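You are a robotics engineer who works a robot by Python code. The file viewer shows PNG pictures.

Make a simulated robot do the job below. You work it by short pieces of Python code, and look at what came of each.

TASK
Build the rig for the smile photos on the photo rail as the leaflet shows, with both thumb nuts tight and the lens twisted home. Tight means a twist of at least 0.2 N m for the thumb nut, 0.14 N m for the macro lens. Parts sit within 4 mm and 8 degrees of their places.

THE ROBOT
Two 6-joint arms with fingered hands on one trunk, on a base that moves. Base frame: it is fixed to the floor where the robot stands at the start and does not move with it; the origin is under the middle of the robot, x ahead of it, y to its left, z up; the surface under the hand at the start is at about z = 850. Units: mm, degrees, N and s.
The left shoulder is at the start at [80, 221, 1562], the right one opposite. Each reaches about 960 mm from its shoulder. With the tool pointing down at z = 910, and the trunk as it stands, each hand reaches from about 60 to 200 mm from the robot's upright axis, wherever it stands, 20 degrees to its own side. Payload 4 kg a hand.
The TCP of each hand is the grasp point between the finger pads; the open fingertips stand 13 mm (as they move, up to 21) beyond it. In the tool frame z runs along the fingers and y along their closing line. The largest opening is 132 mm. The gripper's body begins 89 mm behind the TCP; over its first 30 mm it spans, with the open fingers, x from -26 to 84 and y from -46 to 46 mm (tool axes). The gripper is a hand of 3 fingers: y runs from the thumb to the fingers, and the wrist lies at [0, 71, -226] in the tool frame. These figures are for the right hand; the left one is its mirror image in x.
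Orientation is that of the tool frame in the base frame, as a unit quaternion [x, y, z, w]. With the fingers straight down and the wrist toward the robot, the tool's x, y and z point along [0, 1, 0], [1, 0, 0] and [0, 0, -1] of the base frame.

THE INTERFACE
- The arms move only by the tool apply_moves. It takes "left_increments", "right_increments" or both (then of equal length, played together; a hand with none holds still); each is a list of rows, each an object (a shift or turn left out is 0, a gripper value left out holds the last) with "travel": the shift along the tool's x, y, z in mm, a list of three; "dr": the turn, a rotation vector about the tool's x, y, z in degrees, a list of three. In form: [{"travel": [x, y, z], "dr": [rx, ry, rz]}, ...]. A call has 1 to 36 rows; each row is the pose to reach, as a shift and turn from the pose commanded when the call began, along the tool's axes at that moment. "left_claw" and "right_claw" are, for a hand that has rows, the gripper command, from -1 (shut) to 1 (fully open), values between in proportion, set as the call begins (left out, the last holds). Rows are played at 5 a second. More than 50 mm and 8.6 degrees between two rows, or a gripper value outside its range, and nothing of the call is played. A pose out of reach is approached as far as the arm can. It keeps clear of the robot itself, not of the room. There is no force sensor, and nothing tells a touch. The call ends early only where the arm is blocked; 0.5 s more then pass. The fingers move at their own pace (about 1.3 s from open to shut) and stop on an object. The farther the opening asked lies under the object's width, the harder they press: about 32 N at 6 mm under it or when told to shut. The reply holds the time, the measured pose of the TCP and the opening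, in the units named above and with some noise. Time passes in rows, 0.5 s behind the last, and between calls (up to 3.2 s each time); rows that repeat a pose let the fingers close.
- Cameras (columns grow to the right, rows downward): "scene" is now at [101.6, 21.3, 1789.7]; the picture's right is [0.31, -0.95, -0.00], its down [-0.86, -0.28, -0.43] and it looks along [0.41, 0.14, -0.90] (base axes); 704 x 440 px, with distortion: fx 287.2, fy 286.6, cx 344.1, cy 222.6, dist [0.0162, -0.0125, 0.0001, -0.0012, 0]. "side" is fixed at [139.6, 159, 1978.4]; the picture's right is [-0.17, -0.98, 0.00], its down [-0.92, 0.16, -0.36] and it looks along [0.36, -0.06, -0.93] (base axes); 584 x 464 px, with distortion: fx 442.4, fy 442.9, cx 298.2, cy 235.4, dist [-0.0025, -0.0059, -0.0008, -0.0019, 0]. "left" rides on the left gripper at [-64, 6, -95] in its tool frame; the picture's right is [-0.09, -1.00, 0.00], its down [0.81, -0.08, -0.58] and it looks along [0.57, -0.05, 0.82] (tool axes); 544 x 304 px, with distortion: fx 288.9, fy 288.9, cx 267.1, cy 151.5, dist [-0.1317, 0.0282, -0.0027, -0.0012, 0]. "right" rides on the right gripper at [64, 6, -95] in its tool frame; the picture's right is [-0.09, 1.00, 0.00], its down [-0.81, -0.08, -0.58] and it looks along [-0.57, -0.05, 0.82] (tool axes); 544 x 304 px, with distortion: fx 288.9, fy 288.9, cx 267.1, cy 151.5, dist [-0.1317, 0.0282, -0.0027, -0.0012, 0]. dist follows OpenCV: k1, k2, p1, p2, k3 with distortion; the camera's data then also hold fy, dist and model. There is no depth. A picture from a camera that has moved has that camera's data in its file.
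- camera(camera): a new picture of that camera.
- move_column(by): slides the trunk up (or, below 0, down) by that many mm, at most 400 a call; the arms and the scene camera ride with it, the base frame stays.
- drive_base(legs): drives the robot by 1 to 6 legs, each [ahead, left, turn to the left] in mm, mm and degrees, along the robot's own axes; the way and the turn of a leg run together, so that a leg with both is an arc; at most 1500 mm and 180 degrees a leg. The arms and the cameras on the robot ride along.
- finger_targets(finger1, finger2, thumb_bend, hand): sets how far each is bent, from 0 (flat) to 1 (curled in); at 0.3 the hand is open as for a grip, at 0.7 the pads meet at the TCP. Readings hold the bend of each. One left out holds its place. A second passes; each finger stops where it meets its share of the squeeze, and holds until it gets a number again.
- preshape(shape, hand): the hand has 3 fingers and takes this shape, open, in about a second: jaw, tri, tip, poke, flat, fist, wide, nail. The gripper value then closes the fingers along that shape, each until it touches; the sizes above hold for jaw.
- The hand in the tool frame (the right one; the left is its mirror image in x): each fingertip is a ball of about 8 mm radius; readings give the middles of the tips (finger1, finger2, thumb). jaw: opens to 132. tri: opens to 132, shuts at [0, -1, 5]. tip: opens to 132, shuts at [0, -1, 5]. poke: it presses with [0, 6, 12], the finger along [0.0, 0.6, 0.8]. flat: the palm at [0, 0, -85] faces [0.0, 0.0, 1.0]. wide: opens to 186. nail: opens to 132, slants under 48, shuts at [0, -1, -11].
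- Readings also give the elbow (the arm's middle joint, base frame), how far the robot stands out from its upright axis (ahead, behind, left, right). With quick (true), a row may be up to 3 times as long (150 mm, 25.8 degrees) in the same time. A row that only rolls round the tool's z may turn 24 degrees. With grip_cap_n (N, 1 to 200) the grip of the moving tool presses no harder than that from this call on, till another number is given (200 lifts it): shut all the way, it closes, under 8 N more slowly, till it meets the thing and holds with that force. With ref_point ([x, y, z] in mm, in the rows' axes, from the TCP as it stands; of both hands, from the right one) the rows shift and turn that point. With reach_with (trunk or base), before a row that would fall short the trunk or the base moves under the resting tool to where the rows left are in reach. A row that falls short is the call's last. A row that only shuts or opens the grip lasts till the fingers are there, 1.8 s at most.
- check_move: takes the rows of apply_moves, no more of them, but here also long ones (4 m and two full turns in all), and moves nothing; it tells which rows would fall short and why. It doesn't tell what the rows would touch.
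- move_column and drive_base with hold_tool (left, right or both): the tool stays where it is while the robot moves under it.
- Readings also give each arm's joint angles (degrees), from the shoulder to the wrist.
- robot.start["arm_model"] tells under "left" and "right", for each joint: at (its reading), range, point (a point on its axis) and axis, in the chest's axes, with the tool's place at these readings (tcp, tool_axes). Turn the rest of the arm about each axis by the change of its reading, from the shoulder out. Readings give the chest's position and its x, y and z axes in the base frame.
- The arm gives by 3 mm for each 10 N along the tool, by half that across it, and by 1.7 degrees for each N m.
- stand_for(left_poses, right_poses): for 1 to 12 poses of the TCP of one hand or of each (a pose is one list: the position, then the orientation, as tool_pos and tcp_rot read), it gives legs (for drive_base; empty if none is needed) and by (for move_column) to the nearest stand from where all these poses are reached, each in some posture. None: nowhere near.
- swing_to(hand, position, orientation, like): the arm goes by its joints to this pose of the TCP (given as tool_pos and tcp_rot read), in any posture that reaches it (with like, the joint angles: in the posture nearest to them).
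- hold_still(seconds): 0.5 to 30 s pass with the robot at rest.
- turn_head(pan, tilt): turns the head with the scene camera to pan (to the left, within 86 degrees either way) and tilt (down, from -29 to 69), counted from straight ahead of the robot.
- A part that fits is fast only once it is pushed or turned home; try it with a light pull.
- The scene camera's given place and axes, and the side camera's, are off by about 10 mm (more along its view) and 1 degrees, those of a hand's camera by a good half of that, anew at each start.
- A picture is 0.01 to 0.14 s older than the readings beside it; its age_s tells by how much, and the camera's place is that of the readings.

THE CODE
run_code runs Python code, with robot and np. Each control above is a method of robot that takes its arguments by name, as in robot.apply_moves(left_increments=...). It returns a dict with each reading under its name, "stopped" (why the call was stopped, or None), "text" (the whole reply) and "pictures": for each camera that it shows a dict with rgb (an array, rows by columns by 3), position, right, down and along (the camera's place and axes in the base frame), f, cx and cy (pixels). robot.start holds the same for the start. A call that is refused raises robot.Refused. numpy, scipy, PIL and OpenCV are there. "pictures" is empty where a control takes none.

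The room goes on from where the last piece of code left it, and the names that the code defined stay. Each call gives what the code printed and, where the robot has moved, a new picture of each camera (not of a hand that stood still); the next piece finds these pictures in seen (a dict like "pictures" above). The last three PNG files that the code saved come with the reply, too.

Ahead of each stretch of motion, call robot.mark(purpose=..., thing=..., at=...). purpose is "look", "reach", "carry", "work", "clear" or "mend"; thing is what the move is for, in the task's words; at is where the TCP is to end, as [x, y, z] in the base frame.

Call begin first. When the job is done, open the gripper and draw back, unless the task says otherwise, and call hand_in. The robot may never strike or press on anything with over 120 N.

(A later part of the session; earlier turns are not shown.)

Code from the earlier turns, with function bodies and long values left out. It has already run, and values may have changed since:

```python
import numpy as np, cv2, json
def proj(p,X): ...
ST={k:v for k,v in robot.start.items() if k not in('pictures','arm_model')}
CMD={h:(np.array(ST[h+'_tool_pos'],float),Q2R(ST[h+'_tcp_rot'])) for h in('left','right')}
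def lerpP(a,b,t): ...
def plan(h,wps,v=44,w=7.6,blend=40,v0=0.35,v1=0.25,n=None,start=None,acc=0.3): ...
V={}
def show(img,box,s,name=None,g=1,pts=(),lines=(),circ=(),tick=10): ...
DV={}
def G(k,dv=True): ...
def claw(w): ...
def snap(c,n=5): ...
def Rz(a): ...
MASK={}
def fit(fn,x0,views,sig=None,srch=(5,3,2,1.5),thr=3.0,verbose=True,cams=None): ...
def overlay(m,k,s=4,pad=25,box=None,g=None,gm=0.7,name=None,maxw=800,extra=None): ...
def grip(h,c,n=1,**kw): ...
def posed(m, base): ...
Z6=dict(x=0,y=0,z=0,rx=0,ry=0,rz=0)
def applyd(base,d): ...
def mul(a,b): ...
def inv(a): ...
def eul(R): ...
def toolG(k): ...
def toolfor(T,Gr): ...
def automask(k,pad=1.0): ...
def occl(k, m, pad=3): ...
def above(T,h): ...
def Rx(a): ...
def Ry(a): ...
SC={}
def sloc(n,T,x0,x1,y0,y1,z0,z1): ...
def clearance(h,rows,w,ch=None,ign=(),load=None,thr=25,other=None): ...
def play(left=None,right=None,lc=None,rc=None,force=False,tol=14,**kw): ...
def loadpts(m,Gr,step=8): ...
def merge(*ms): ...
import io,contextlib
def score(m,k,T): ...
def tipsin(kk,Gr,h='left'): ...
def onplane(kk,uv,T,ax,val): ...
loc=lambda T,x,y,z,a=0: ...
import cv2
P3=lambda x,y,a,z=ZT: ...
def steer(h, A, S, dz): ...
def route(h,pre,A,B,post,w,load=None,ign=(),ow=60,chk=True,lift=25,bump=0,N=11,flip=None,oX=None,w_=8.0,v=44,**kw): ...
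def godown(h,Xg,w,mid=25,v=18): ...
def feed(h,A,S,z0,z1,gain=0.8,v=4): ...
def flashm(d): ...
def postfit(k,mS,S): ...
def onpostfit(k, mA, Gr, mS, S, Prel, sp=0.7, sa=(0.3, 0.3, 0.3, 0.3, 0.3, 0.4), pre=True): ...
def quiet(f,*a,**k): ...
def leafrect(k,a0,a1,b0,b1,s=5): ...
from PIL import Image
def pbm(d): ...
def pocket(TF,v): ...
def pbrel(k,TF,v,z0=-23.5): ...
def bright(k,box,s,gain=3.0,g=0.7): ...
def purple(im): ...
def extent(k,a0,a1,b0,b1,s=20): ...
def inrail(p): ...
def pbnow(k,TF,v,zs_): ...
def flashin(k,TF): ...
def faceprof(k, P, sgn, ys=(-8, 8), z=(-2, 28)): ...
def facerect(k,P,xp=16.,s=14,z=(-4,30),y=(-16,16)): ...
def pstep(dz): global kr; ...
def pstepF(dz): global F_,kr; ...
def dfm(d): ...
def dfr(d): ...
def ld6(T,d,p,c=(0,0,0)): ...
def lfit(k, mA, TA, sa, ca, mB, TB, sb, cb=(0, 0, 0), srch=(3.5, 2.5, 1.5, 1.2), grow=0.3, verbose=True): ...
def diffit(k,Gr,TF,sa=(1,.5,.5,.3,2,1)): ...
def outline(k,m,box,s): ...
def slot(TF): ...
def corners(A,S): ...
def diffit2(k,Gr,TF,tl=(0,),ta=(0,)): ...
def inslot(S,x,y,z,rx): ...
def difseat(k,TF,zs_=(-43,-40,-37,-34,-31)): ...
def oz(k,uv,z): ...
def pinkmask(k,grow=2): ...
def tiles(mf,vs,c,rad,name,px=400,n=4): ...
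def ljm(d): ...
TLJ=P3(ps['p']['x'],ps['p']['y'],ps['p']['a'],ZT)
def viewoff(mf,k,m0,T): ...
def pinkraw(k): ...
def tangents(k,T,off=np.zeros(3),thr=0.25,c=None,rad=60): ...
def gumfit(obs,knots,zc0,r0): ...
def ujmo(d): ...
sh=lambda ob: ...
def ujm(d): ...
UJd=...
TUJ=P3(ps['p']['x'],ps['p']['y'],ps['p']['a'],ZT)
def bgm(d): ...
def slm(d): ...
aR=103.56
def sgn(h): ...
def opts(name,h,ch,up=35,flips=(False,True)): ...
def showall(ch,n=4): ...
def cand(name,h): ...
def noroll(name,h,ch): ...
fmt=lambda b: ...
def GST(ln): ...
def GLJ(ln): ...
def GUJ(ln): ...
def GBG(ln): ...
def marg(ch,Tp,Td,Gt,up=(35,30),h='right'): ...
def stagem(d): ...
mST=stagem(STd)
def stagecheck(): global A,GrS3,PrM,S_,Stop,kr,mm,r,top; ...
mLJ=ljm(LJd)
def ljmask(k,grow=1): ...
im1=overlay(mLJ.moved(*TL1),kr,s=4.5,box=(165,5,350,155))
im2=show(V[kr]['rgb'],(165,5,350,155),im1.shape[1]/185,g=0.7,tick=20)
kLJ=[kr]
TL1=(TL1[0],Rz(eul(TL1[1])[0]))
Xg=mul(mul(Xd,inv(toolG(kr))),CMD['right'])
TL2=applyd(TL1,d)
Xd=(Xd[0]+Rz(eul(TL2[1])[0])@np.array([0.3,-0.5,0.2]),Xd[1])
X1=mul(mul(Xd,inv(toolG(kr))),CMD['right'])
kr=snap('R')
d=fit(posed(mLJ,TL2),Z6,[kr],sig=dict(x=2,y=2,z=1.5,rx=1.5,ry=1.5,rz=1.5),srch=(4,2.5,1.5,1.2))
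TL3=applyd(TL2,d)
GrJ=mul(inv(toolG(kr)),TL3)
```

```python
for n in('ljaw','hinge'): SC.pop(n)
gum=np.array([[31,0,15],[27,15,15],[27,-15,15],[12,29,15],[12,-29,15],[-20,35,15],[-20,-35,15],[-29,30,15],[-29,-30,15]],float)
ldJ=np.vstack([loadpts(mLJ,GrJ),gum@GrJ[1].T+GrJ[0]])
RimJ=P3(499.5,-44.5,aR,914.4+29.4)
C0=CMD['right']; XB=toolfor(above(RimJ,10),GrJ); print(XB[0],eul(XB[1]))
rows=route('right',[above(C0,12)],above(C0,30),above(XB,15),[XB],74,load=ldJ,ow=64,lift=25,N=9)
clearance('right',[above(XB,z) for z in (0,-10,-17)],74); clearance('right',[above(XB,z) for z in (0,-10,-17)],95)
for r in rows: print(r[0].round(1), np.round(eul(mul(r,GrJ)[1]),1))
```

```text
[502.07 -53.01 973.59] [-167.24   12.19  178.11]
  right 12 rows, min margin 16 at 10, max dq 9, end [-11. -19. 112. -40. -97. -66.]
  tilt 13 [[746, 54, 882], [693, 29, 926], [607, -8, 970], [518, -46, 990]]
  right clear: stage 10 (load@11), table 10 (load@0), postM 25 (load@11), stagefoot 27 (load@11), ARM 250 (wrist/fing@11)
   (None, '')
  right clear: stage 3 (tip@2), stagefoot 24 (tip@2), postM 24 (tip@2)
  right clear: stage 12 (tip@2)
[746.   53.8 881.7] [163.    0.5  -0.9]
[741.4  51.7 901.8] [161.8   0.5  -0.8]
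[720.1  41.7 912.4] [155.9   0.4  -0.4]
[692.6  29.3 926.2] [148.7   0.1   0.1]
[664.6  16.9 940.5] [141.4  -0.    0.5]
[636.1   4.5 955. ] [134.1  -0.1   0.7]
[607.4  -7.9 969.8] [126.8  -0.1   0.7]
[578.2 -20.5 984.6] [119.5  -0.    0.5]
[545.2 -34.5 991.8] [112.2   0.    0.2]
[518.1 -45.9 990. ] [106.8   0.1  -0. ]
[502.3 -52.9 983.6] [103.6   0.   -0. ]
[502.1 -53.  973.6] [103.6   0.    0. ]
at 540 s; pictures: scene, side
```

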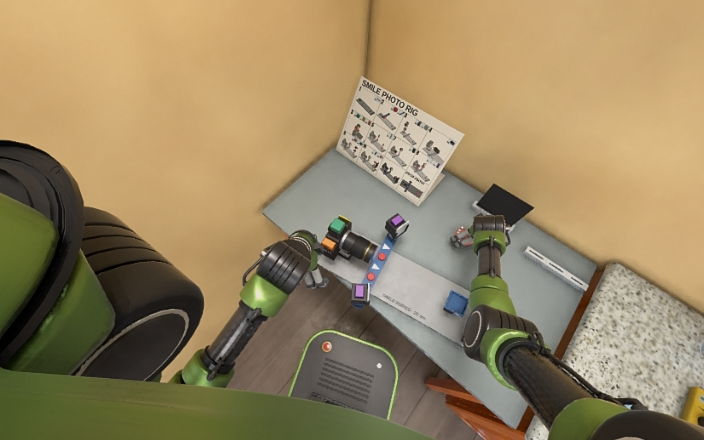

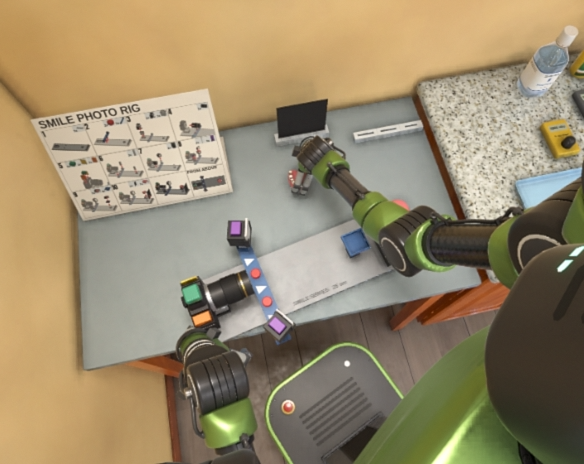

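```python
robot.mark(purpose='carry',thing='lower jaw',at=[float(v) for v in above(XB,-17)[0]])
play(right=rows)
kr=snap('R'); ljmask(kr)
Tn=mul(toolG(kr),GrJ); TSt=P3(499.5,-44.5,aR,915.3)
overlay(merge(mLJ.moved(*Tn),mST.moved(*TSt)),kr,s=3.5,box=(130,10,400,250),name='a.png',maxw=950);
```

```text
t 543.4
 right pos [501.4 -49.1 976.4] err [-0.67  3.91  2.81] rot err [-0.13  0.06 -0.04] psi 103.1 w 71.0 q [-12. -20. 113. -40. -98. -66.]
R196 tool [501.59 -49.32 976.71] -cmd [-0.47  3.69  3.12] [-0.13  0.05 -0.01]
at 543 s; pictures: scene, right, side, a.png
```

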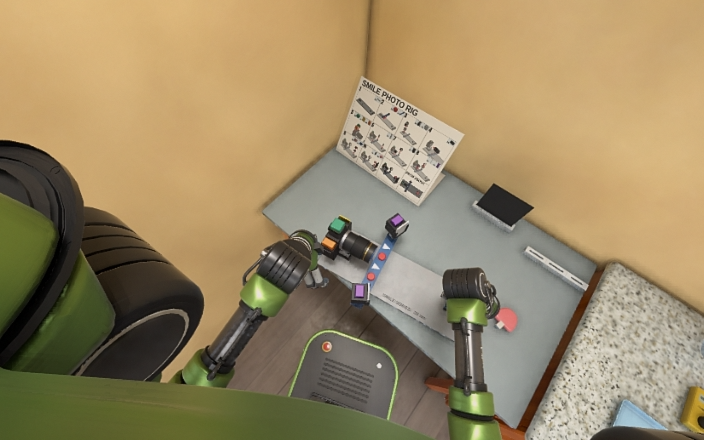

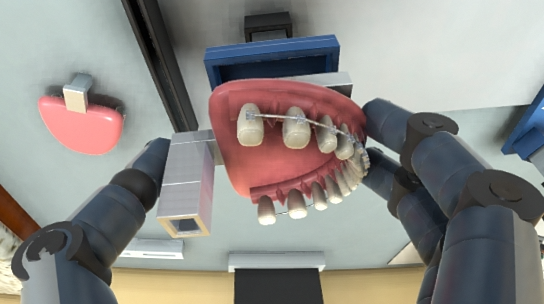

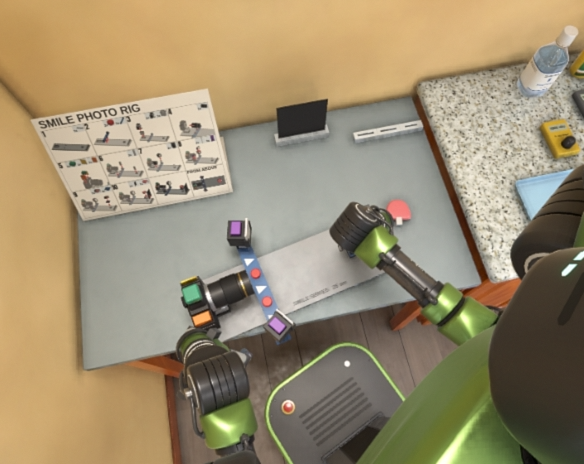

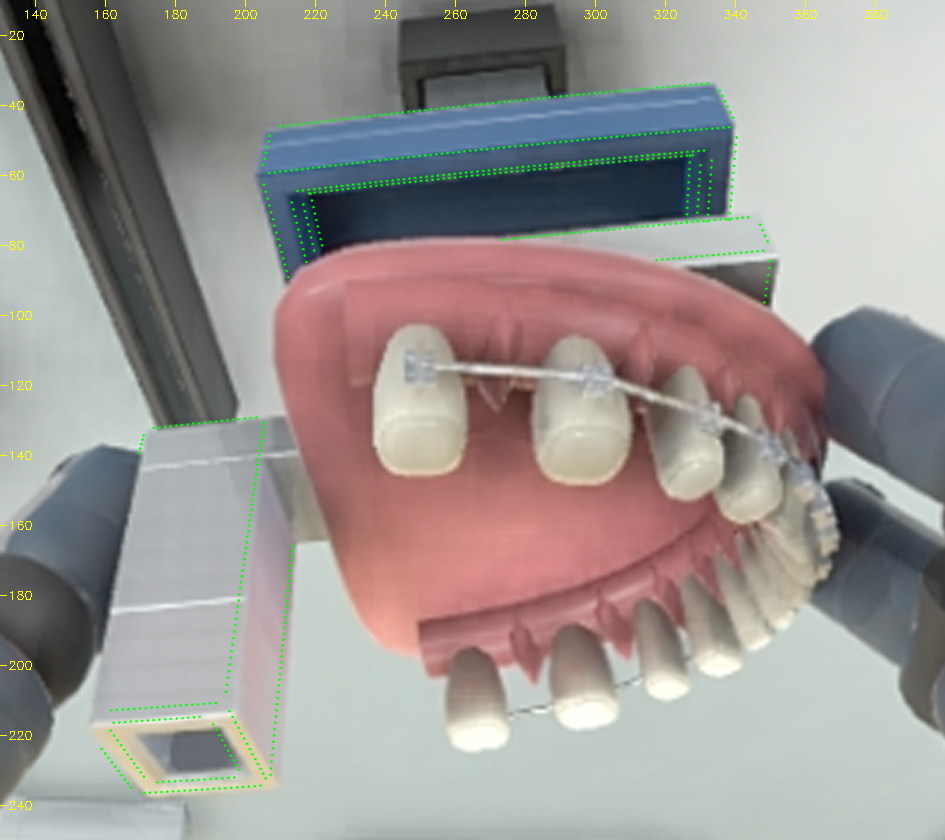

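```python
def ljrefit(k,Gr,grid=((0,0,0),(2,0,0),(-2,0,0),(0,2,0),(0,-2,0),(4,0,0),(-4,0,0))):
    kb=k+'h'; V[kb]=V[k]; DV[kb]=DV.get(k,np.zeros(6)); ljmask(kb); res=[]
    for rv in grid:
        T0=mul(toolG(k),Gr); T0=mul(T0,mul((np.array([0,0,15.]),Rx(rv[0])@Ry(rv[1])@Rz(rv[2])),(np.array([0,0,-15.]),np.eye(3))))
        with contextlib.redirect_stdout(io.StringIO()) as f_: d=fit(posed(mLJ,T0),Z6,[kb],sig=dict(x=3,y=3,z=3,rx=4,ry=4,rz=4),srch=(4,2.5,1.5,1.2))
        T1=applyd(T0,d); res.append((score(mLJ,kb,T1),T1,f_.getvalue()))
    for s_,T1,t in res: print('%.2f'%s_,T1[0].round(2),eul(T1[1]))
    s_,T1,t=max(res,key=lambda a:a[0]); print(t.strip()); return mul(inv(toolG(k)),T1)
GrJ2=ljrefit(kr,GrJ)
dG=mul(inv(GrJ),GrJ2); print(dG[0],eul(dG[1])); print(tipsin(kr,GrJ2,'right'))
overlay(mLJ.moved(*mul(toolG(kr),GrJ2)),kr,s=4,box=(140,60,380,250),name='a.png',maxw=990);
```

```text
0.76 [498.13 -40.55 956.86] [103.44   0.71   2.13]
0.77 [498.11 -40.55 956.85] [103.44   0.69   2.2 ]
0.66 [498.84 -40.29 957.27] [102.83   1.59  -2.05]
0.76 [498.14 -40.56 956.84] [103.42   0.72   2.16]
0.49 [498.41 -40.11 956.54] [103.77  -0.43   1.2 ]
0.82 [497.76 -40.72 956.74] [103.58   0.53   3.8 ]
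0.51 [499.07 -39.62 957.28] [104.49  -0.46  -3.36]
x=-0.24(0.18) y=0.38(0.11) z=-0.20(0.16) rx=-0.34(0.22) ry=-0.36(0.36) rz=0.03(0.26) | n {'R196h': (186, 190)} med 0.19
[ 0.42  1.19 -0.16] [0.03 0.41 3.73]
[[ 34.9   9.6  13.9]
 [ 33.3 -12.9  20.7]
 [-54.9  -1.6  14. ]]
at 543 s; pictures: a.png
```

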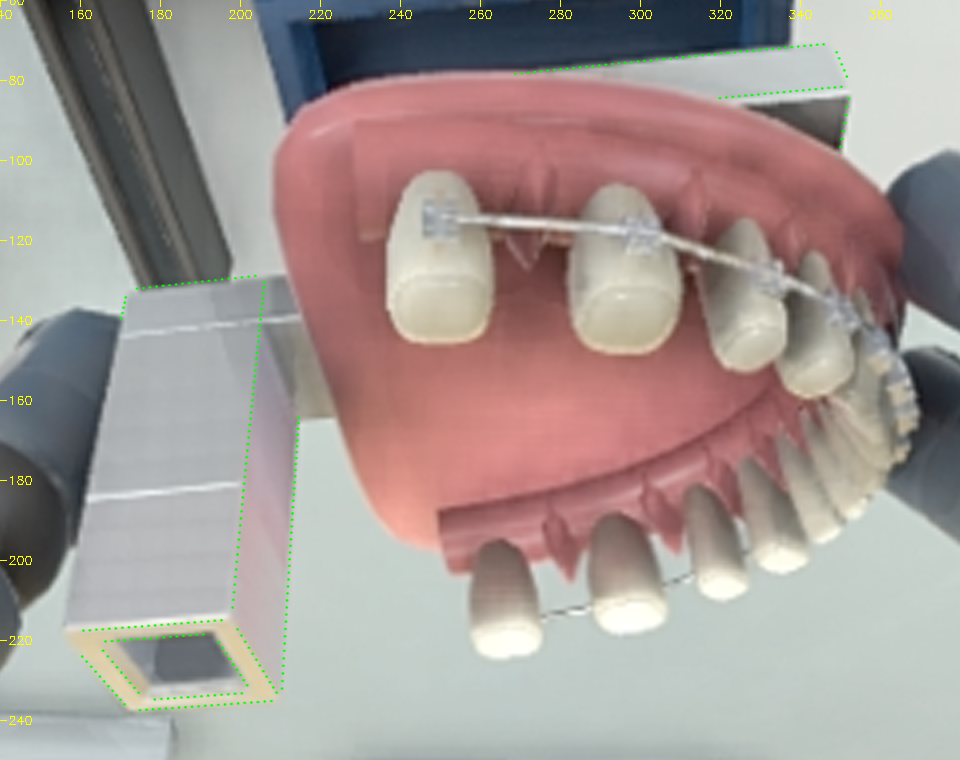

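```python
GrJ3=ljrefit(kr,GrJ2,grid=((0,0,0),(-1,0,0),(1,0,0),(-2,0,0),(0,1,0),(0,-1,0)))
GrJ=GrJ3
def trayfit(k,Gr,TS0,sa=(.3,.3,.3,.4,.4,.4)):
    ljmask(k); Tn=mul(toolG(k),Gr); msk=MASK[k].copy(); occl(k,mLJ.moved(*Tn))
    with contextlib.redirect_stdout(io.StringIO()): dd=fit(posed(mST,TS0),Z6,[k],sig=dict(x=2,y=2,z=.7,rx=.5,ry=.5,rz=.7),srch=(5,3,1.5))
    TS1=applyd(TS0,dd); MASK[k]=msk
    A,B,mm=lfit(k,mLJ,Tn,sa,(0,0,15),mST,TS1,(1.5,1.5,.6,.5,.5,.7),(0,0,29.4),srch=(2.5,1.5,1.2),grow=None)
    rim=mul(B,(np.array([0,0,29.4]),np.eye(3))); r=mul(inv(rim),A)
    print('stage',B[0],eul(B[1]),'| jaw rel rim',r[0],eul(r[1])); return A,rim,mm,r
A,rim,mm,r=trayfit(kr,GrJ,TSt)
overlay(mm,kr,s=5,box=(190,20,370,120),name='a.png',maxw=990);
```

```text
0.82 [497.76 -40.72 956.74] [103.58   0.53   3.79]
0.76 [498.1  -40.55 956.85] [103.43   0.69   2.23]
0.82 [497.75 -40.72 956.74] [103.58   0.53   3.81]
0.76 [498.11 -40.55 956.85] [103.43   0.69   2.21]
0.82 [497.76 -40.72 956.74] [103.57   0.53   3.8 ]
0.76 [498.1  -40.55 956.85] [103.44   0.68   2.25]
x=0.00(0.18) y=0.00(0.11) z=0.00(0.16) rx=0.00(0.22) ry=-0.01(0.36) rz=0.00(0.26) | n {'R196h': (186, 190)} med 0.19
ax=0.00(0.08) ay=0.01(0.12) az=0.00(0.12) arx=0.01(0.26) ary=-0.00(0.17) arz=-0.00(0.22) bx=0.02(0.09) by=0.04(0.14) bz=0.05(0.28) brx=-0.20(0.36) bry=0.01(0.43) brz=0.05(0.27) | n {'R196': (434, 442)} med 0.27
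stage [499.68 -44.86 915.69] [103.75   0.02  -0.39] | jaw rel rim [ 4.47  0.61 11.66] [-0.17  0.51  4.19]
at 543 s; pictures: a.png
```

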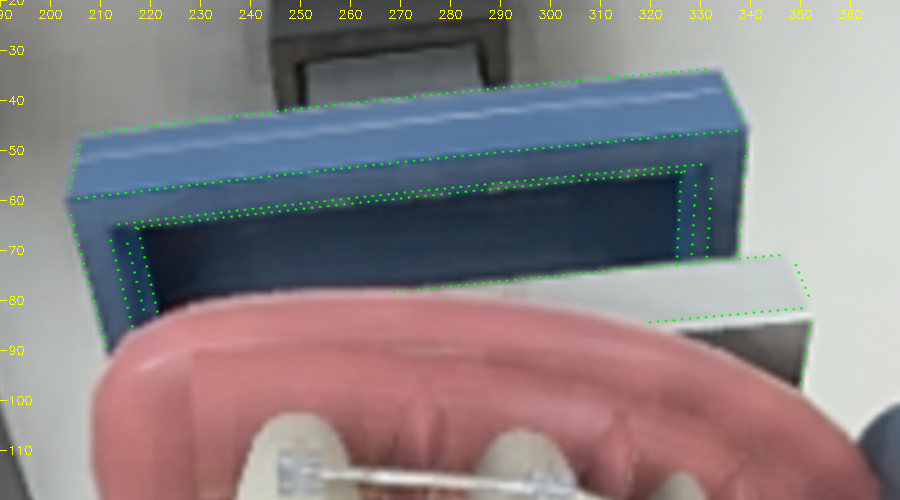

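```python
from scipy.optimize import least_squares
from scipy.spatial.transform import Rotation as Rot
def track(k0,k1,uv,hw=7,sr=7):
    a=cv2.cvtColor(np.asarray(V[k0]['rgb']),cv2.COLOR_RGB2LAB).astype(np.float32); b=cv2.cvtColor(np.asarray(V[k1]['rgb']),cv2.COLOR_RGB2LAB).astype(np.float32)
    u,v=int(round(uv[0])),int(round(uv[1])); s=4
    ta=cv2.resize(a[v-hw:v+hw+1,u-hw:u+hw+1],None,fx=s,fy=s,interpolation=cv2.INTER_CUBIC); tb=cv2.resize(b[v-hw-sr:v+hw+sr+1,u-hw-sr:u+hw+sr+1],None,fx=s,fy=s,interpolation=cv2.INTER_CUBIC)
    R_=cv2.matchTemplate(tb,ta,cv2.TM_CCOEFF_NORMED); _,mx,_,l=cv2.minMaxLoc(R_); return np.array([l[0]/s-sr,l[1]/s-sr]),mx
feat=[((247,110),24),((297,116),24),((329,126),24),((248,139),32),((294,143),32),((265,222),32),((296,218),32),((320,208),32),((335,201),32),((250,190),22),((228,100),20),((279,197),24),((309,190),24),((194,211),46.6),((173,235),46.6),((154,213),46.6),((197,180),30),((204,140),13),((349,82),6.7),((210,100),15),((243,197),17)]
P3d=[];U1=[]
for uv,z in feat:
    dlt,mx=track('R195',kr,uv); p=onplane('R195',uv,TL3,2,z); print(uv,dlt,'%.2f'%mx,p)
    if mx>0.8: P3d.append(p); U1.append(dlt)
P3d=np.array(P3d); U1=np.array(U1); Gr0=mul(inv(toolG('R195')),TL3)
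def res(x):
    D=(x[:3],Rot.from_rotvec(x[3:],degrees=True).as_matrix()); T1=mul(mul(toolG(kr),Gr0),D)
    return (proj(G(kr),P3d@T1[1].T+T1[0])-proj(G('R195'),P3d@TL3[1].T+TL3[0])-U1).ravel()
s=least_squares(res,np.zeros(6),loss='soft_l1',f_scale=0.5); print(s.x.round(2),np.abs(s.fun).mean())
```

```text
(247, 110) [6.25 5.25] 0.41 [-13.8  28.7  24. ]
(297, 116) [2.5 4. ] 0.84 [ 2.  24.2 24. ]
(329, 126) [2.  2.5] 0.85 [12.9 18.4 24. ]
(248, 139) [2.25 4.25] 0.98 [-14.2  23.7  32. ]
(294, 143) [2.5 3.5] 0.97 [ 0.  19.9 32. ]
(265, 222) [ 1.25 -2.  ] 0.98 [-13.8 -28.8  32. ]
(296, 218) [ 0.75 -2.25] 0.97 [  0.1 -27.7  32. ]
(320, 208) [ 0.5  -1.75] 0.93 [ 10.4 -21.1  32. ]
(335, 201) [ 0.5  -1.25] 0.96 [ 16.5 -16.7  32. ]
(250, 190) [ 1.25 -2.25] 0.97 [-19.  -17.3  22. ]
(228, 100) [1.75 1.5 ] 0.81 [-19.8  30.4  20. ]
(279, 197) [ 1. -2.] 0.94 [ -6.6 -21.8  24. ]
(309, 190) [ 1.   -1.25] 0.83 [  6.8 -18.5  24. ]
(194, 211) [3.75 3.  ] 0.92 [-34.    8.   46.6]
(173, 235) [2.75 0.  ] 0.84 [-46.4  -7.3  46.6]
(154, 213) [-0.25  2.  ] 0.89 [-47.4   8.5  46.6]
(197, 180) [-7.  3.] 0.37 [-36.3   3.1  30. ]
(204, 140) [0.75 0.25] 0.74 [-34.3   7.   13. ]
(349, 82) [-5.5   0.25] 0.15 [23.6 23.6  6.7]
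(210, 100) [ 7. -7.] 0.38 [-26.9  27.5  15. ]
(243, 197) [ 1.  -2.5] 0.98 [-24.  -29.5  17. ]
[ 0.65  0.9  -0.02  2.91 -0.17 -0.18] 0.37664976605462774
at 543 s; pictures: none, as the robot has not moved
```

```python
Gt=mul(Gr0,(s.x[:3],Rot.from_rotvec(s.x[3:],degrees=True).as_matrix()))
GrJ=lerpP(GrJ,Gt,0.45); A=mul(toolG(kr),GrJ)
rimL=(rim[0],Rz(eul(rim[1])[0])); r=mul(inv(rimL),A); print(r[0],eul(r[1]))
X1=steer('right',A,loc(rimL,r[0][0]*0.15,r[0][1]*0.15,0),3.2); print(X1[0]-CMD['right'][0],eul(X1[1]))
play(right=plan('right',[X1],v=6,w=2.5,v0=0.6,v1=0.5))
kr=snap('R')
GrJ4=ljrefit(kr,GrJ,grid=((0,0,0),(-1,0,0),(1,0,0),(2,0,0)))
dG=mul(inv(GrJ),GrJ4); print('inhand',dG[0],eul(dG[1]))
A,rim,mm,r=trayfit(kr,GrJ,TSt)
overlay(mm,kr,s=4,box=(145,25,385,245),name='a.png',maxw=990);
```

```text
[ 4.57  0.55 11.71] [-0.27  0.27  3.43]
[ 0.48 -3.95 -8.53] [-167.04   15.61  177.79]
t 544.4
 right pos [499.9 -54.7 967.3] err [-2.65  2.26  2.24] rot err [-0.18  0.06  0.16] psi 103.7 w 71.0 q [-12. -22. 112. -41. -94. -62.]
R197 tool [500.28 -54.25 967.21] -cmd [-2.27  2.71  2.15] [-0.31 -0.01  0.13]
0.74 [497.68 -45.17 947.38] [103.84   0.48  -0.92]
0.73 [497.73 -45.18 947.35] [103.85   0.51  -0.98]
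0.77 [497.12 -45.29 947.38] [103.82   0.3    0.83]
0.78 [497.11 -45.29 947.38] [103.81   0.3    0.84]
x=-0.01(0.19) y=0.07(0.10) z=0.12(0.15) rx=0.17(0.21) ry=-1.14(0.38) rz=-0.09(0.28) | n {'R197h': (185, 191)} med 0.18
inhand [0.07 0.52 0.13] [-0.09  0.11  0.85]
ax=0.05(0.09) ay=0.09(0.14) az=0.02(0.14) arx=0.03(0.29) ary=0.16(0.18) arz=0.02(0.22) bx=0.05(0.13) by=-0.11(0.20) bz=0.29(0.33) brx=-0.38(0.37) bry=0.07(0.44) brz=0.20(0.32) | n {'R197': (409, 415)} med 0.37
stage [499.81 -45.19 915.77] [103.9    0.06  -0.87] | jaw rel rim [0.45 1.75 2.14] [0.04 0.29 0.89]
at 544 s; pictures: scene, right, side, a.png
```

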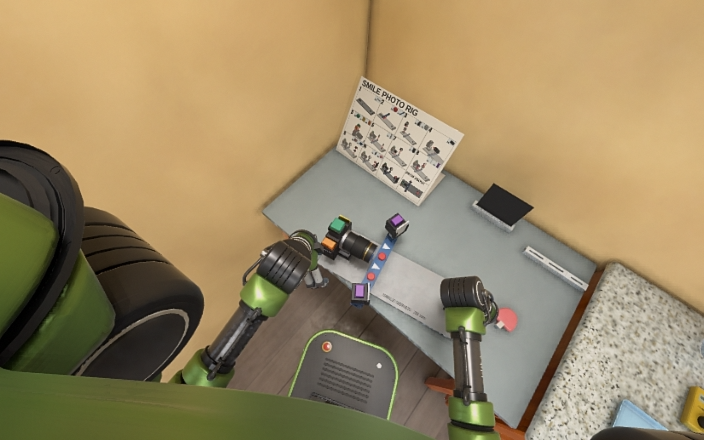

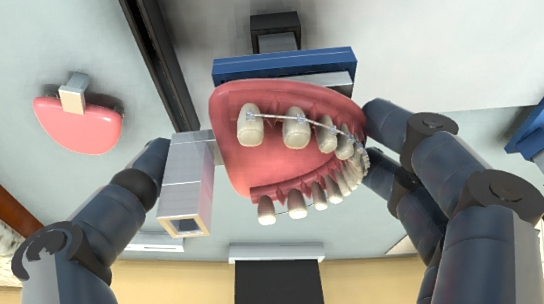

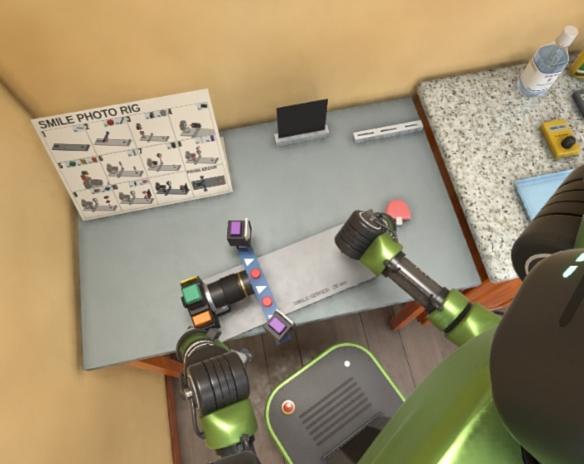

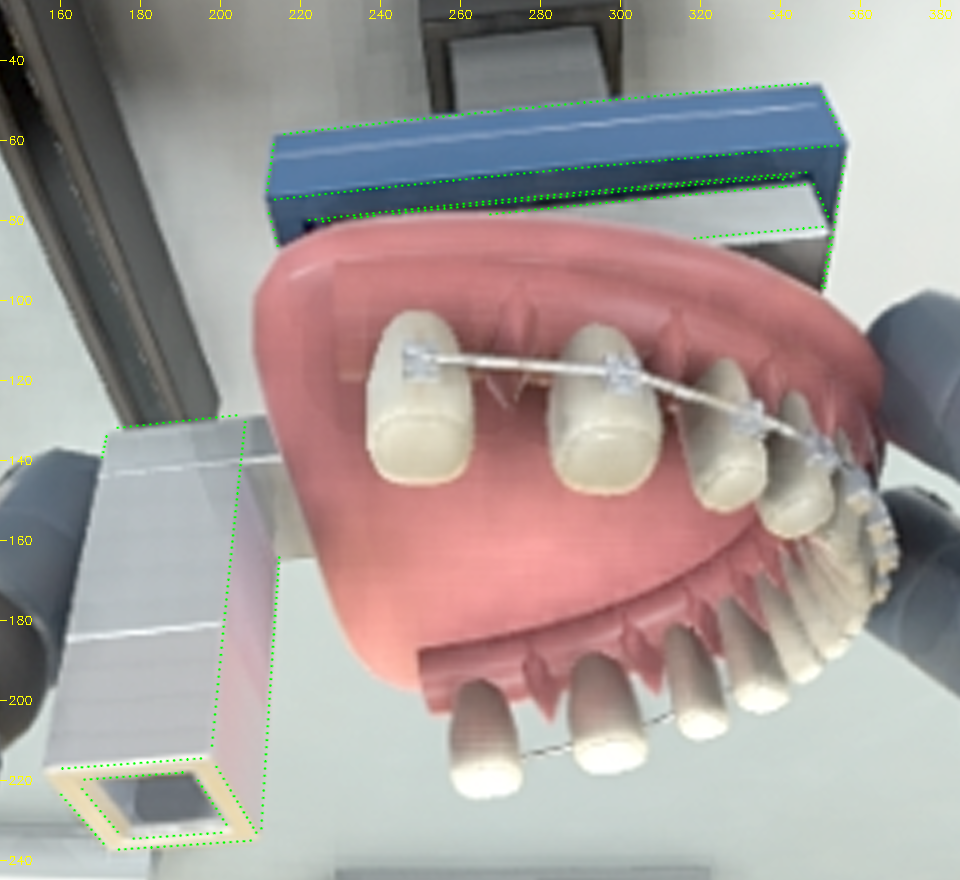

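```python
rimL=(rim[0],Rz(eul(rim[1])[0])); r=mul(inv(rimL),A); print(r[0],eul(r[1]))
rows=feed('right',A,rimL,1.5,-4,gain=0.95,v=3)
play(right=rows)
def jawcheck():
    global kr,A,rim,mm,r,GrJ4
    kr=snap('R')
    GrJ4=ljrefit(kr,GrJ,grid=((0,0,0),(-1,0,0),(1,0,0),(2,0,0)))
    dG=mul(inv(GrJ),GrJ4); print('inhand',dG[0],eul(dG[1]))
    A,rim,mm,r=trayfit(kr,lerpP(GrJ,GrJ4,0.7),TSt)
    overlay(mm,kr,s=4,box=(145,25,385,245),name='a.png',maxw=990);
jawcheck()
```

```text
[0.46 1.78 2.11] [0.03 0.34 0.03]
t 545.5
 right pos [503.3 -54.9 961.9] err [-1.01  2.19  3.03] rot err [-0.1  -0.28 -0.11] psi 103.4 w 70.6 q [-11. -22. 111. -40. -92. -62.]
R198 tool [502.58 -54.21 962.17] -cmd [-1.73  2.88  3.3 ] [-0.07 -0.21 -0.14]
0.77 [499.96 -45.14 941.89] [103.44   0.45   0.85]
0.77 [499.98 -45.14 941.89] [103.43   0.46   0.82]
0.77 [499.95 -45.14 941.89] [103.43   0.44   0.86]
0.77 [499.93 -45.14 941.9 ] [103.44   0.43   0.89]
x=0.41(0.20) y=-0.03(0.11) z=-0.41(0.17) rx=-0.56(0.22) ry=-0.98(0.38) rz=-0.16(0.28) | n {'R198h': (191, 195)} med 0.25
inhand [-0.13  0.14 -0.4 ] [-0.16  0.77  1.18]
ax=0.06(0.08) ay=-0.05(0.14) az=-0.03(0.13) arx=0.14(0.26) ary=0.14(0.18) arz=0.01(0.22) bx=-0.10(0.12) by=0.23(0.19) bz=0.36(0.31) brx=-0.16(0.34) bry=-0.00(0.43) brz=0.09(0.32) | n {'R198': (391, 393)} med 0.24
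stage [499.46 -45.25 916.12] [103.85   0.01  -0.69] | jaw rel rim [ 0.06 -0.85 -3.54] [-0.35  0.34  1.36]
at 545 s; pictures: scene, right, side, a.png
```

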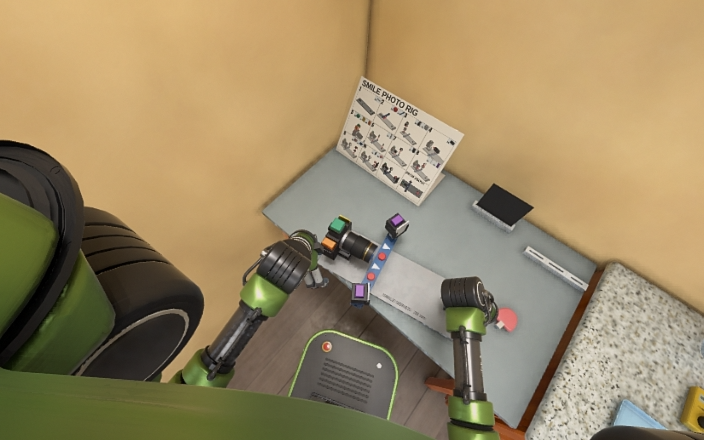

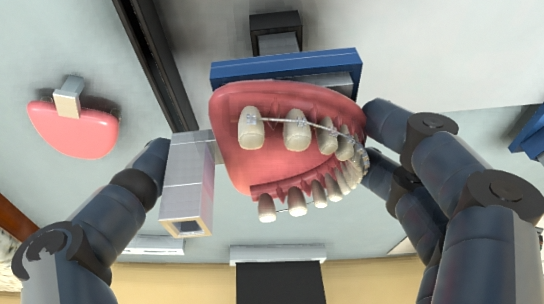

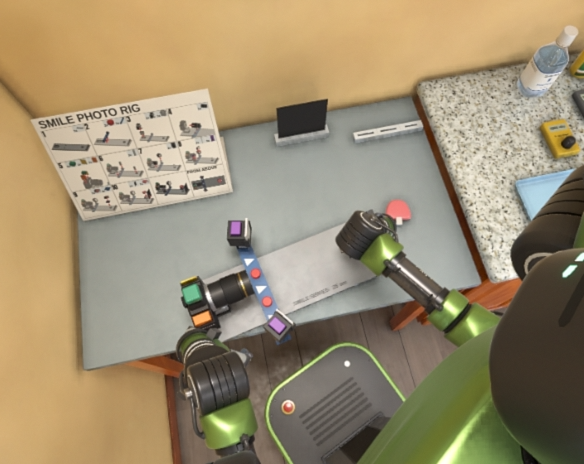

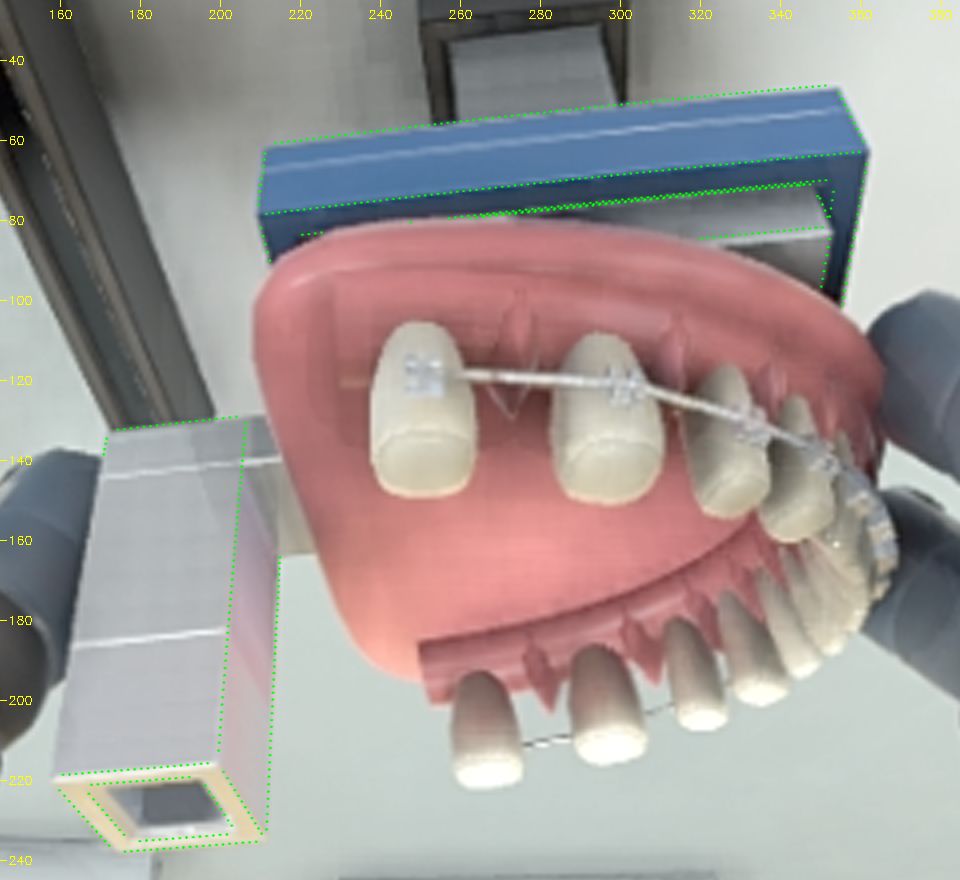

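```python
rimL=(rim[0],Rz(eul(rim[1])[0])); r=mul(inv(rimL),A); print(r[0],eul(r[1]))
X1=steer('right',A,loc(rimL,0,-0.3,0),-8.0); print(X1[0]-CMD['right'][0])
play(right=plan('right',[X1],v=3,v0=0.7,v1=0.7))
jawcheck()
```

```text
[ 0.06 -0.89 -3.53] [-0.35  0.34  0.68]
[-0.66 -0.31 -4.53]
t 546.3
 right pos [502.3 -55.9 957.8] err [-1.35  1.5   3.46] rot err [-0.15 -0.14  0.05] psi 104.0 w 70.5 q [-11. -22. 111. -40. -91. -61.]
R199 tool [502.15 -55.15 957.89] -cmd [-1.5   2.25  3.55] [-0.1  -0.09 -0.01]
0.80 [500.24 -45.76 937.87] [103.76  -0.12  -0.82]
0.80 [500.25 -45.76 937.87] [103.77  -0.11  -0.86]
0.80 [500.23 -45.75 937.88] [103.78  -0.14  -0.82]
0.79 [500.22 -45.75 937.88] [103.78  -0.14  -0.8 ]
x=0.31(0.18) y=-0.04(0.10) z=-0.21(0.17) rx=-0.79(0.21) ry=0.81(0.36) rz=-0.31(0.27) | n {'R199h': (189, 191)} med 0.19
inhand [-0.12 -0.55 -0.21] [-0.31  0.57 -0.02]
ax=0.03(0.08) ay=-0.05(0.15) az=-0.03(0.13) arx=0.04(0.26) ary=0.13(0.18) arz=0.02(0.22) bx=0.19(0.13) by=0.18(0.21) bz=-0.07(0.32) brx=-0.40(0.40) bry=0.18(0.44) brz=0.34(0.35) | n {'R199': (309, 311)} med 0.23
stage [499.78 -45.97 915.4 ] [104.52   0.34  -0.46] | jaw rel rim [-0.01 -0.56 -6.89] [-0.63 -0.49 -0.34]
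at 546 s; pictures: scene, right, side, a.png
```

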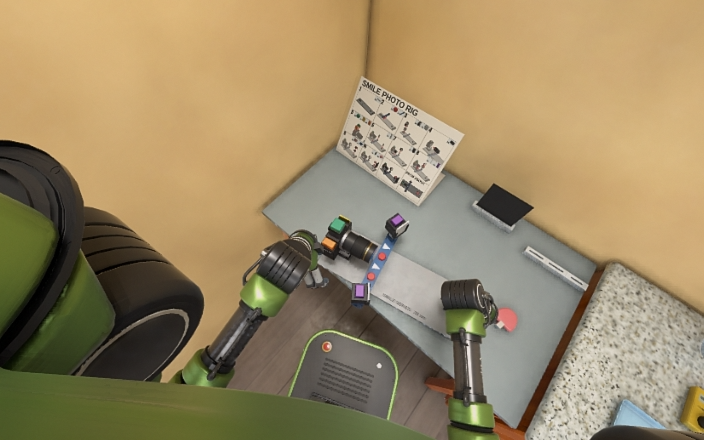

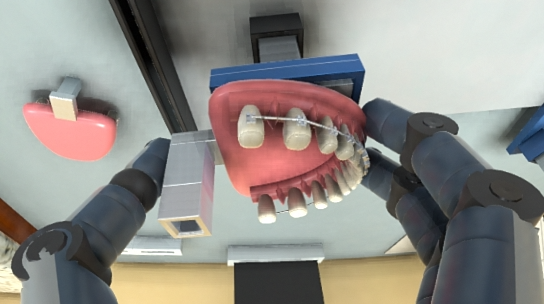

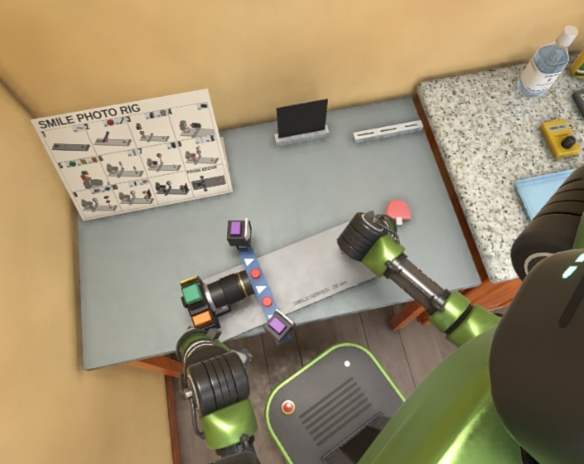

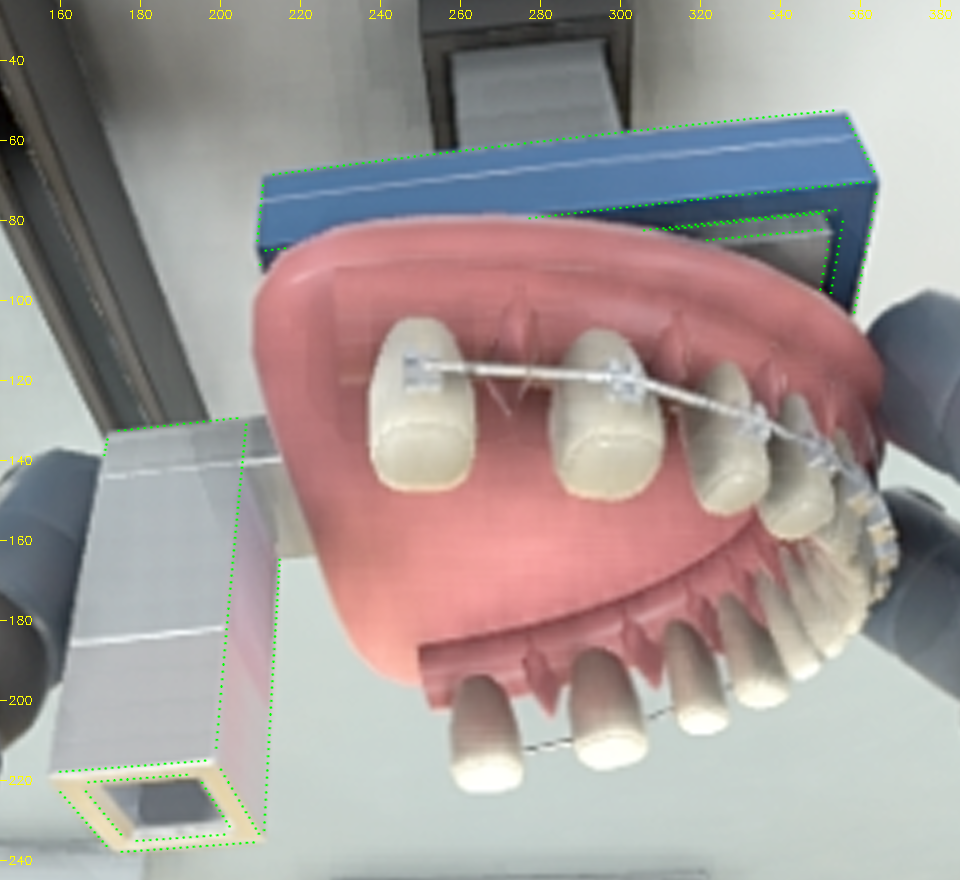

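```python
TLJs=P3(499.7,-45.0,aR,937.0)
sloc('ljaw',TLJs,-30,32,-35,35,7,34); sloc('hinge',TLJs,-48.7,-33.7,-8.5,8.5,8,47)
print(UJd); print(TUJ[0],eul(TUJ[1]))
Xg=mul(TUJ,GUJ(0)); H=above(Xg,45); C0=CMD['right']; print(Xg[0],eul(Xg[1]))
rows=route('right',[above(C0,20)],above(C0,48),above(H,12),[H],96,ow=64,lift=10,N=9)
print(len(rows)); clearance('right',[above(Xg,z) for z in (45,30,15,5,0)],96)
clearance('right',[above(C0,z) for z in (0,10,20,30,40)],96)
for r_ in rows: print(r_[0].round(1), np.round(eul(r_[1]),1))
```

```text
{'nl': np.float64(7.924853457254033), 'nw': np.float64(10.120281951879145), 'nz': np.float64(0.4390127930154382), 'a0': np.float64(-4.688105303216579), 'a1': np.float64(16.387177686758452), 'aw': np.float64(15.457082329210477), 'az0': np.float64(19.27092885986305), 'az': np.float64(24.61004940792257)}
[ 557.28 -186.97  850.3 ] [-9.67  0.    0.  ]
[ 581.23 -192.16  872.4 ] [159.33   0.   178.8 ]
  right 9 rows, min margin 11 at 4, max dq 9, end [  22.   -1.   86.  -36. -101.  -68.]
  tilt 16 [[504, -57, 968], [544, -99, 1010], [579, -178, 946]]
  right clear: ljaw 2 (tip@0), hinge 11 (fing@0), stage 15 (tip@0), ARM 250 (wrist/fing@0)
   (None, '')
9
  right clear: ujaw 8 (tip@4), table 8 (tip@4), rail 12 (tip@4), bgslot 21 (tip@4)
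  right clear: ljaw -0 (tip@0), stage 8 (tip@0), hinge 8 (fing@0)
[503.7 -57.4 967.5] [-166.9   16.3  177.1]
[503.7 -57.4 991.6] [-166.9   16.3  177.1]
[ 518.2  -70.5 1012.6] [-171.4   14.5  176.5]
[ 543.6  -98.6 1010.4] [-178.6   11.   176.2]
[ 567.4 -129.2 1002.7] [174.2   7.6 176.3]
[ 574.9 -157.4  970.6] [167.5   4.1 177.3]
[ 578.9 -178.4  945.6] [162.6   1.7 178.2]
[ 581.1 -191.5  928.3] [159.5   0.1 178.8]
[ 581.2 -192.2  917.4] [159.3   0.  178.8]
at 546 s; pictures: scene, side
```

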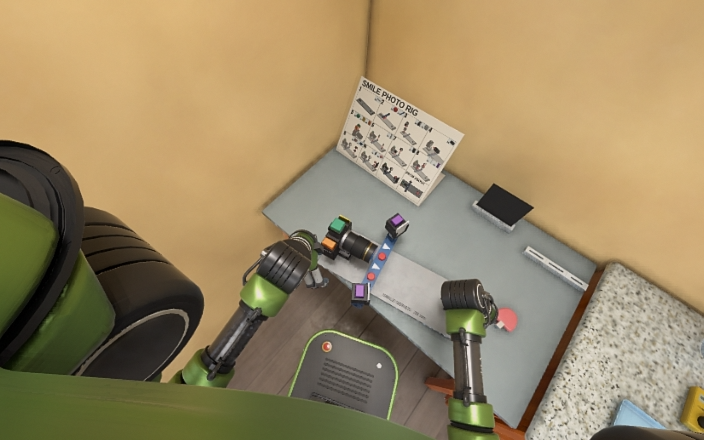

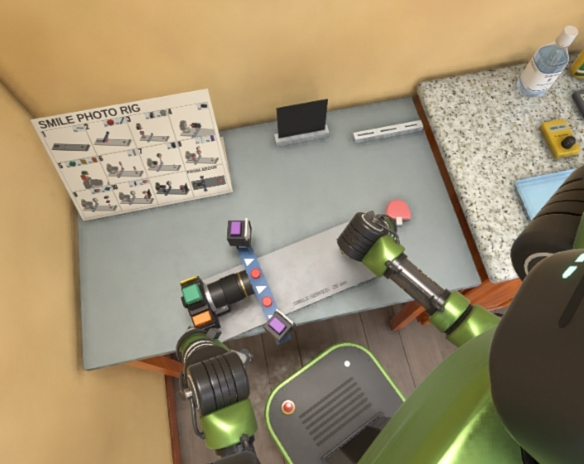

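```python
robot.mark(purpose='clear',thing='lower jaw',at=[float(v) for v in above(C0,48)[0]])
grip('right',claw(100))
jawcheck()
print(tipsin(kr,GrJ4,'right'))
```

```text
t 547.4
 right pos [500.8 -55.4 956.8] err [-2.85  2.    2.46] rot err [-0.18  0.09  0.06] psi 104.0 w 99.9 q [-11. -22. 111. -40. -91. -61.]
  tips [[12.0, 56.4, 5.4], [-11.4, 57.7, 4.4], [0.2, -58.8, 3.4]] [0.4, 0.4, 0.4]
R200 tool [501.53 -55.21 956.29] -cmd [-2.12  2.19  1.95] [-0.19  0.1   0.06]
0.65 [499.19 -45.58 937.14] [103.52  -0.89   1.33]
0.60 [501.36 -45.72 936.08] [103.42   0.33  -2.32]
0.63 [499.1  -45.57 936.98] [103.52  -1.12   1.92]
0.63 [499.09 -45.57 936.93] [103.55  -1.17   2.06]
x=0.21(0.20) y=0.30(0.09) z=0.67(0.17) rx=-0.22(0.20) ry=1.96(0.47) rz=-0.61(0.29) | n {'R200h': (195, 221)} med 0.29
inhand [ 0.25 -0.29  0.66] [-0.64 -0.25  1.95]
ax=0.06(0.08) ay=0.00(0.16) az=0.20(0.14) arx=-0.01(0.30) ary=0.25(0.18) arz=0.12(0.23) bx=0.27(0.13) by=0.22(0.20) bz=-0.04(0.30) brx=-0.45(0.40) bry=0.22(0.44) brz=0.53(0.35) | n {'R200': (326, 342)} med 0.28
stage [499.08 -45.71 915.31] [104.66   0.37  -0.54] | jaw rel rim [-0.12 -0.27 -7.57] [-0.83 -0.93  1.27]
[[ 46.9  10.7  12.3]
 [ 48.2 -11.3  20.3]
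 [-68.3  -0.9  14.2]]
at 547 s; pictures: scene, right, side, a.png
```

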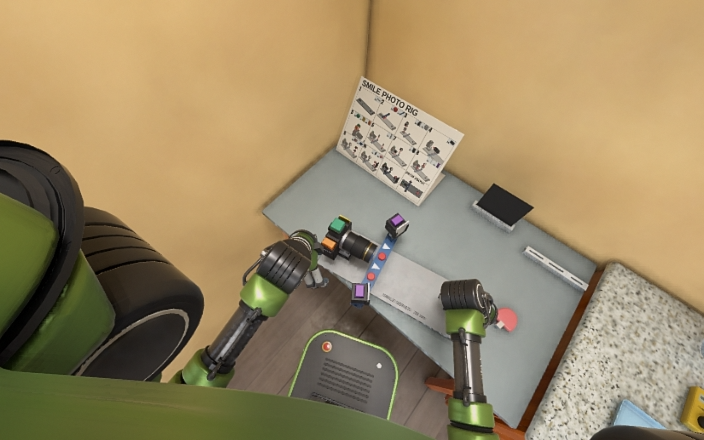

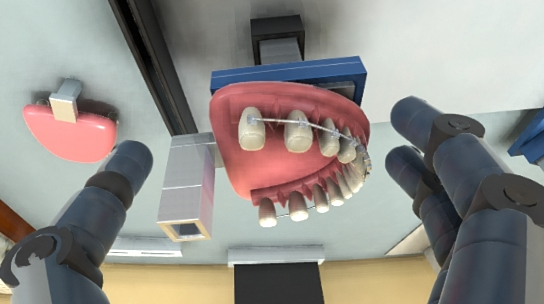

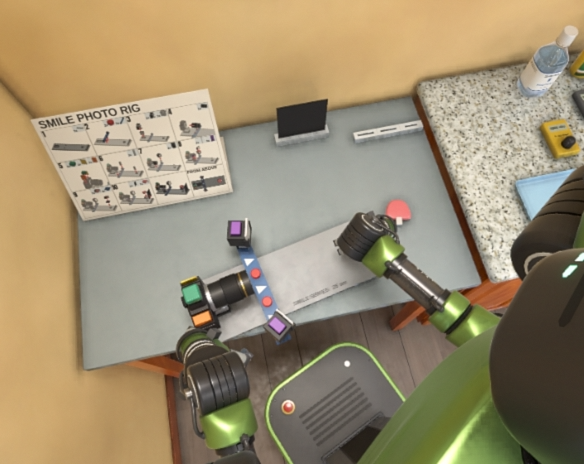

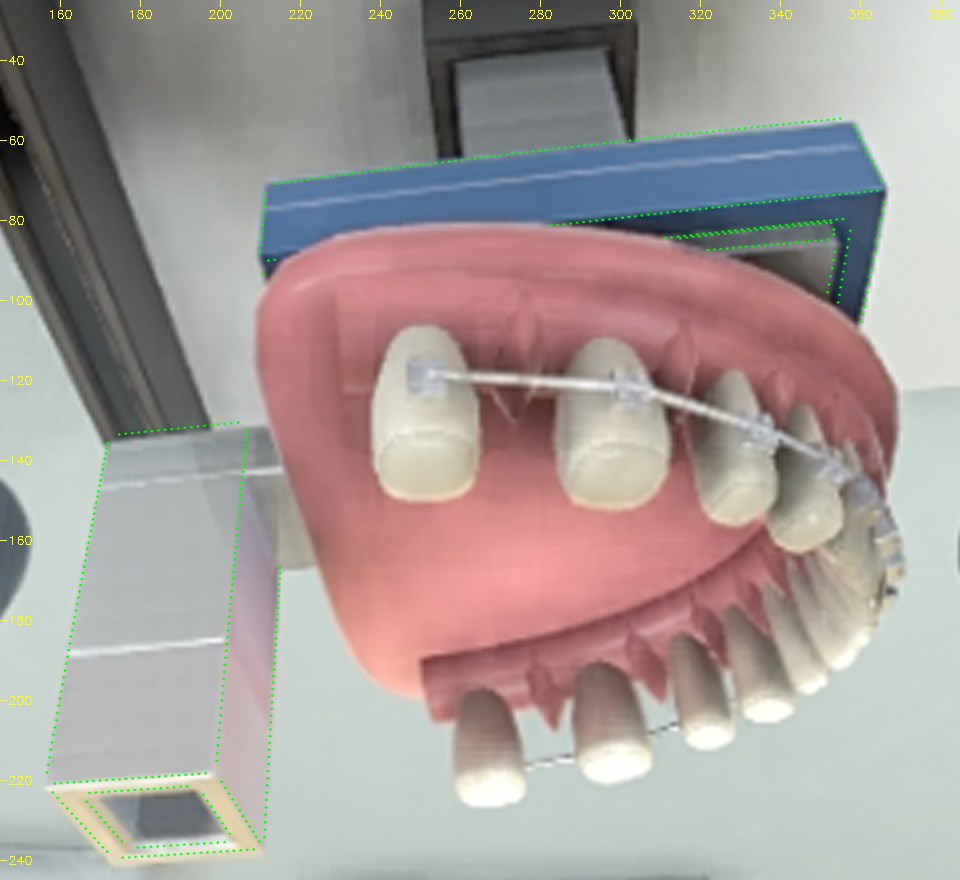

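```python
kLJs=kr
robot.mark(purpose='reach',thing='upper jaw',at=[float(v) for v in Xg[0]])
play(right=rows)
kr=snap('R'); mUJ=ujmo(UJd); ljmask(kr)
d=fit(posed(mUJ,TUJ),Z6,[kr],sig=dict(x=2,y=2,z=1.5,rx=.5,ry=.5,rz=2),srch=(5,3,1.5,1.2))
TU1=applyd(TUJ,d); print(TU1[0],eul(TU1[1])); kUJ=[kr]
overlay(mUJ.moved(*TU1),kr,s=5,box=(180,0,370,150),name='a.png',maxw=990);
```

```text
t 549.8
 right pos [ 579.5 -190.4  920. ] err [-1.73  1.76  2.6 ] rot err [-0.17 -0.1  -0.31] psi 69.0 w 100.3 q [  22.   -2.   88.  -36. -102.  -68.]
R201 tool [ 579.76 -190.28  919.52] -cmd [-1.48  1.88  2.12] [-0.16 -0.08 -0.2 ]
x=-0.53(0.34) y=0.45(0.26) z=0.77(1.24) rx=-0.09(0.47) ry=-0.10(0.41) rz=0.14(0.97) | n {'R201': (63, 66)} med 0.16
[ 556.75 -186.52  851.07] [-9.53 -0.11 -0.08]
at 550 s; pictures: scene, right, side, a.png
```

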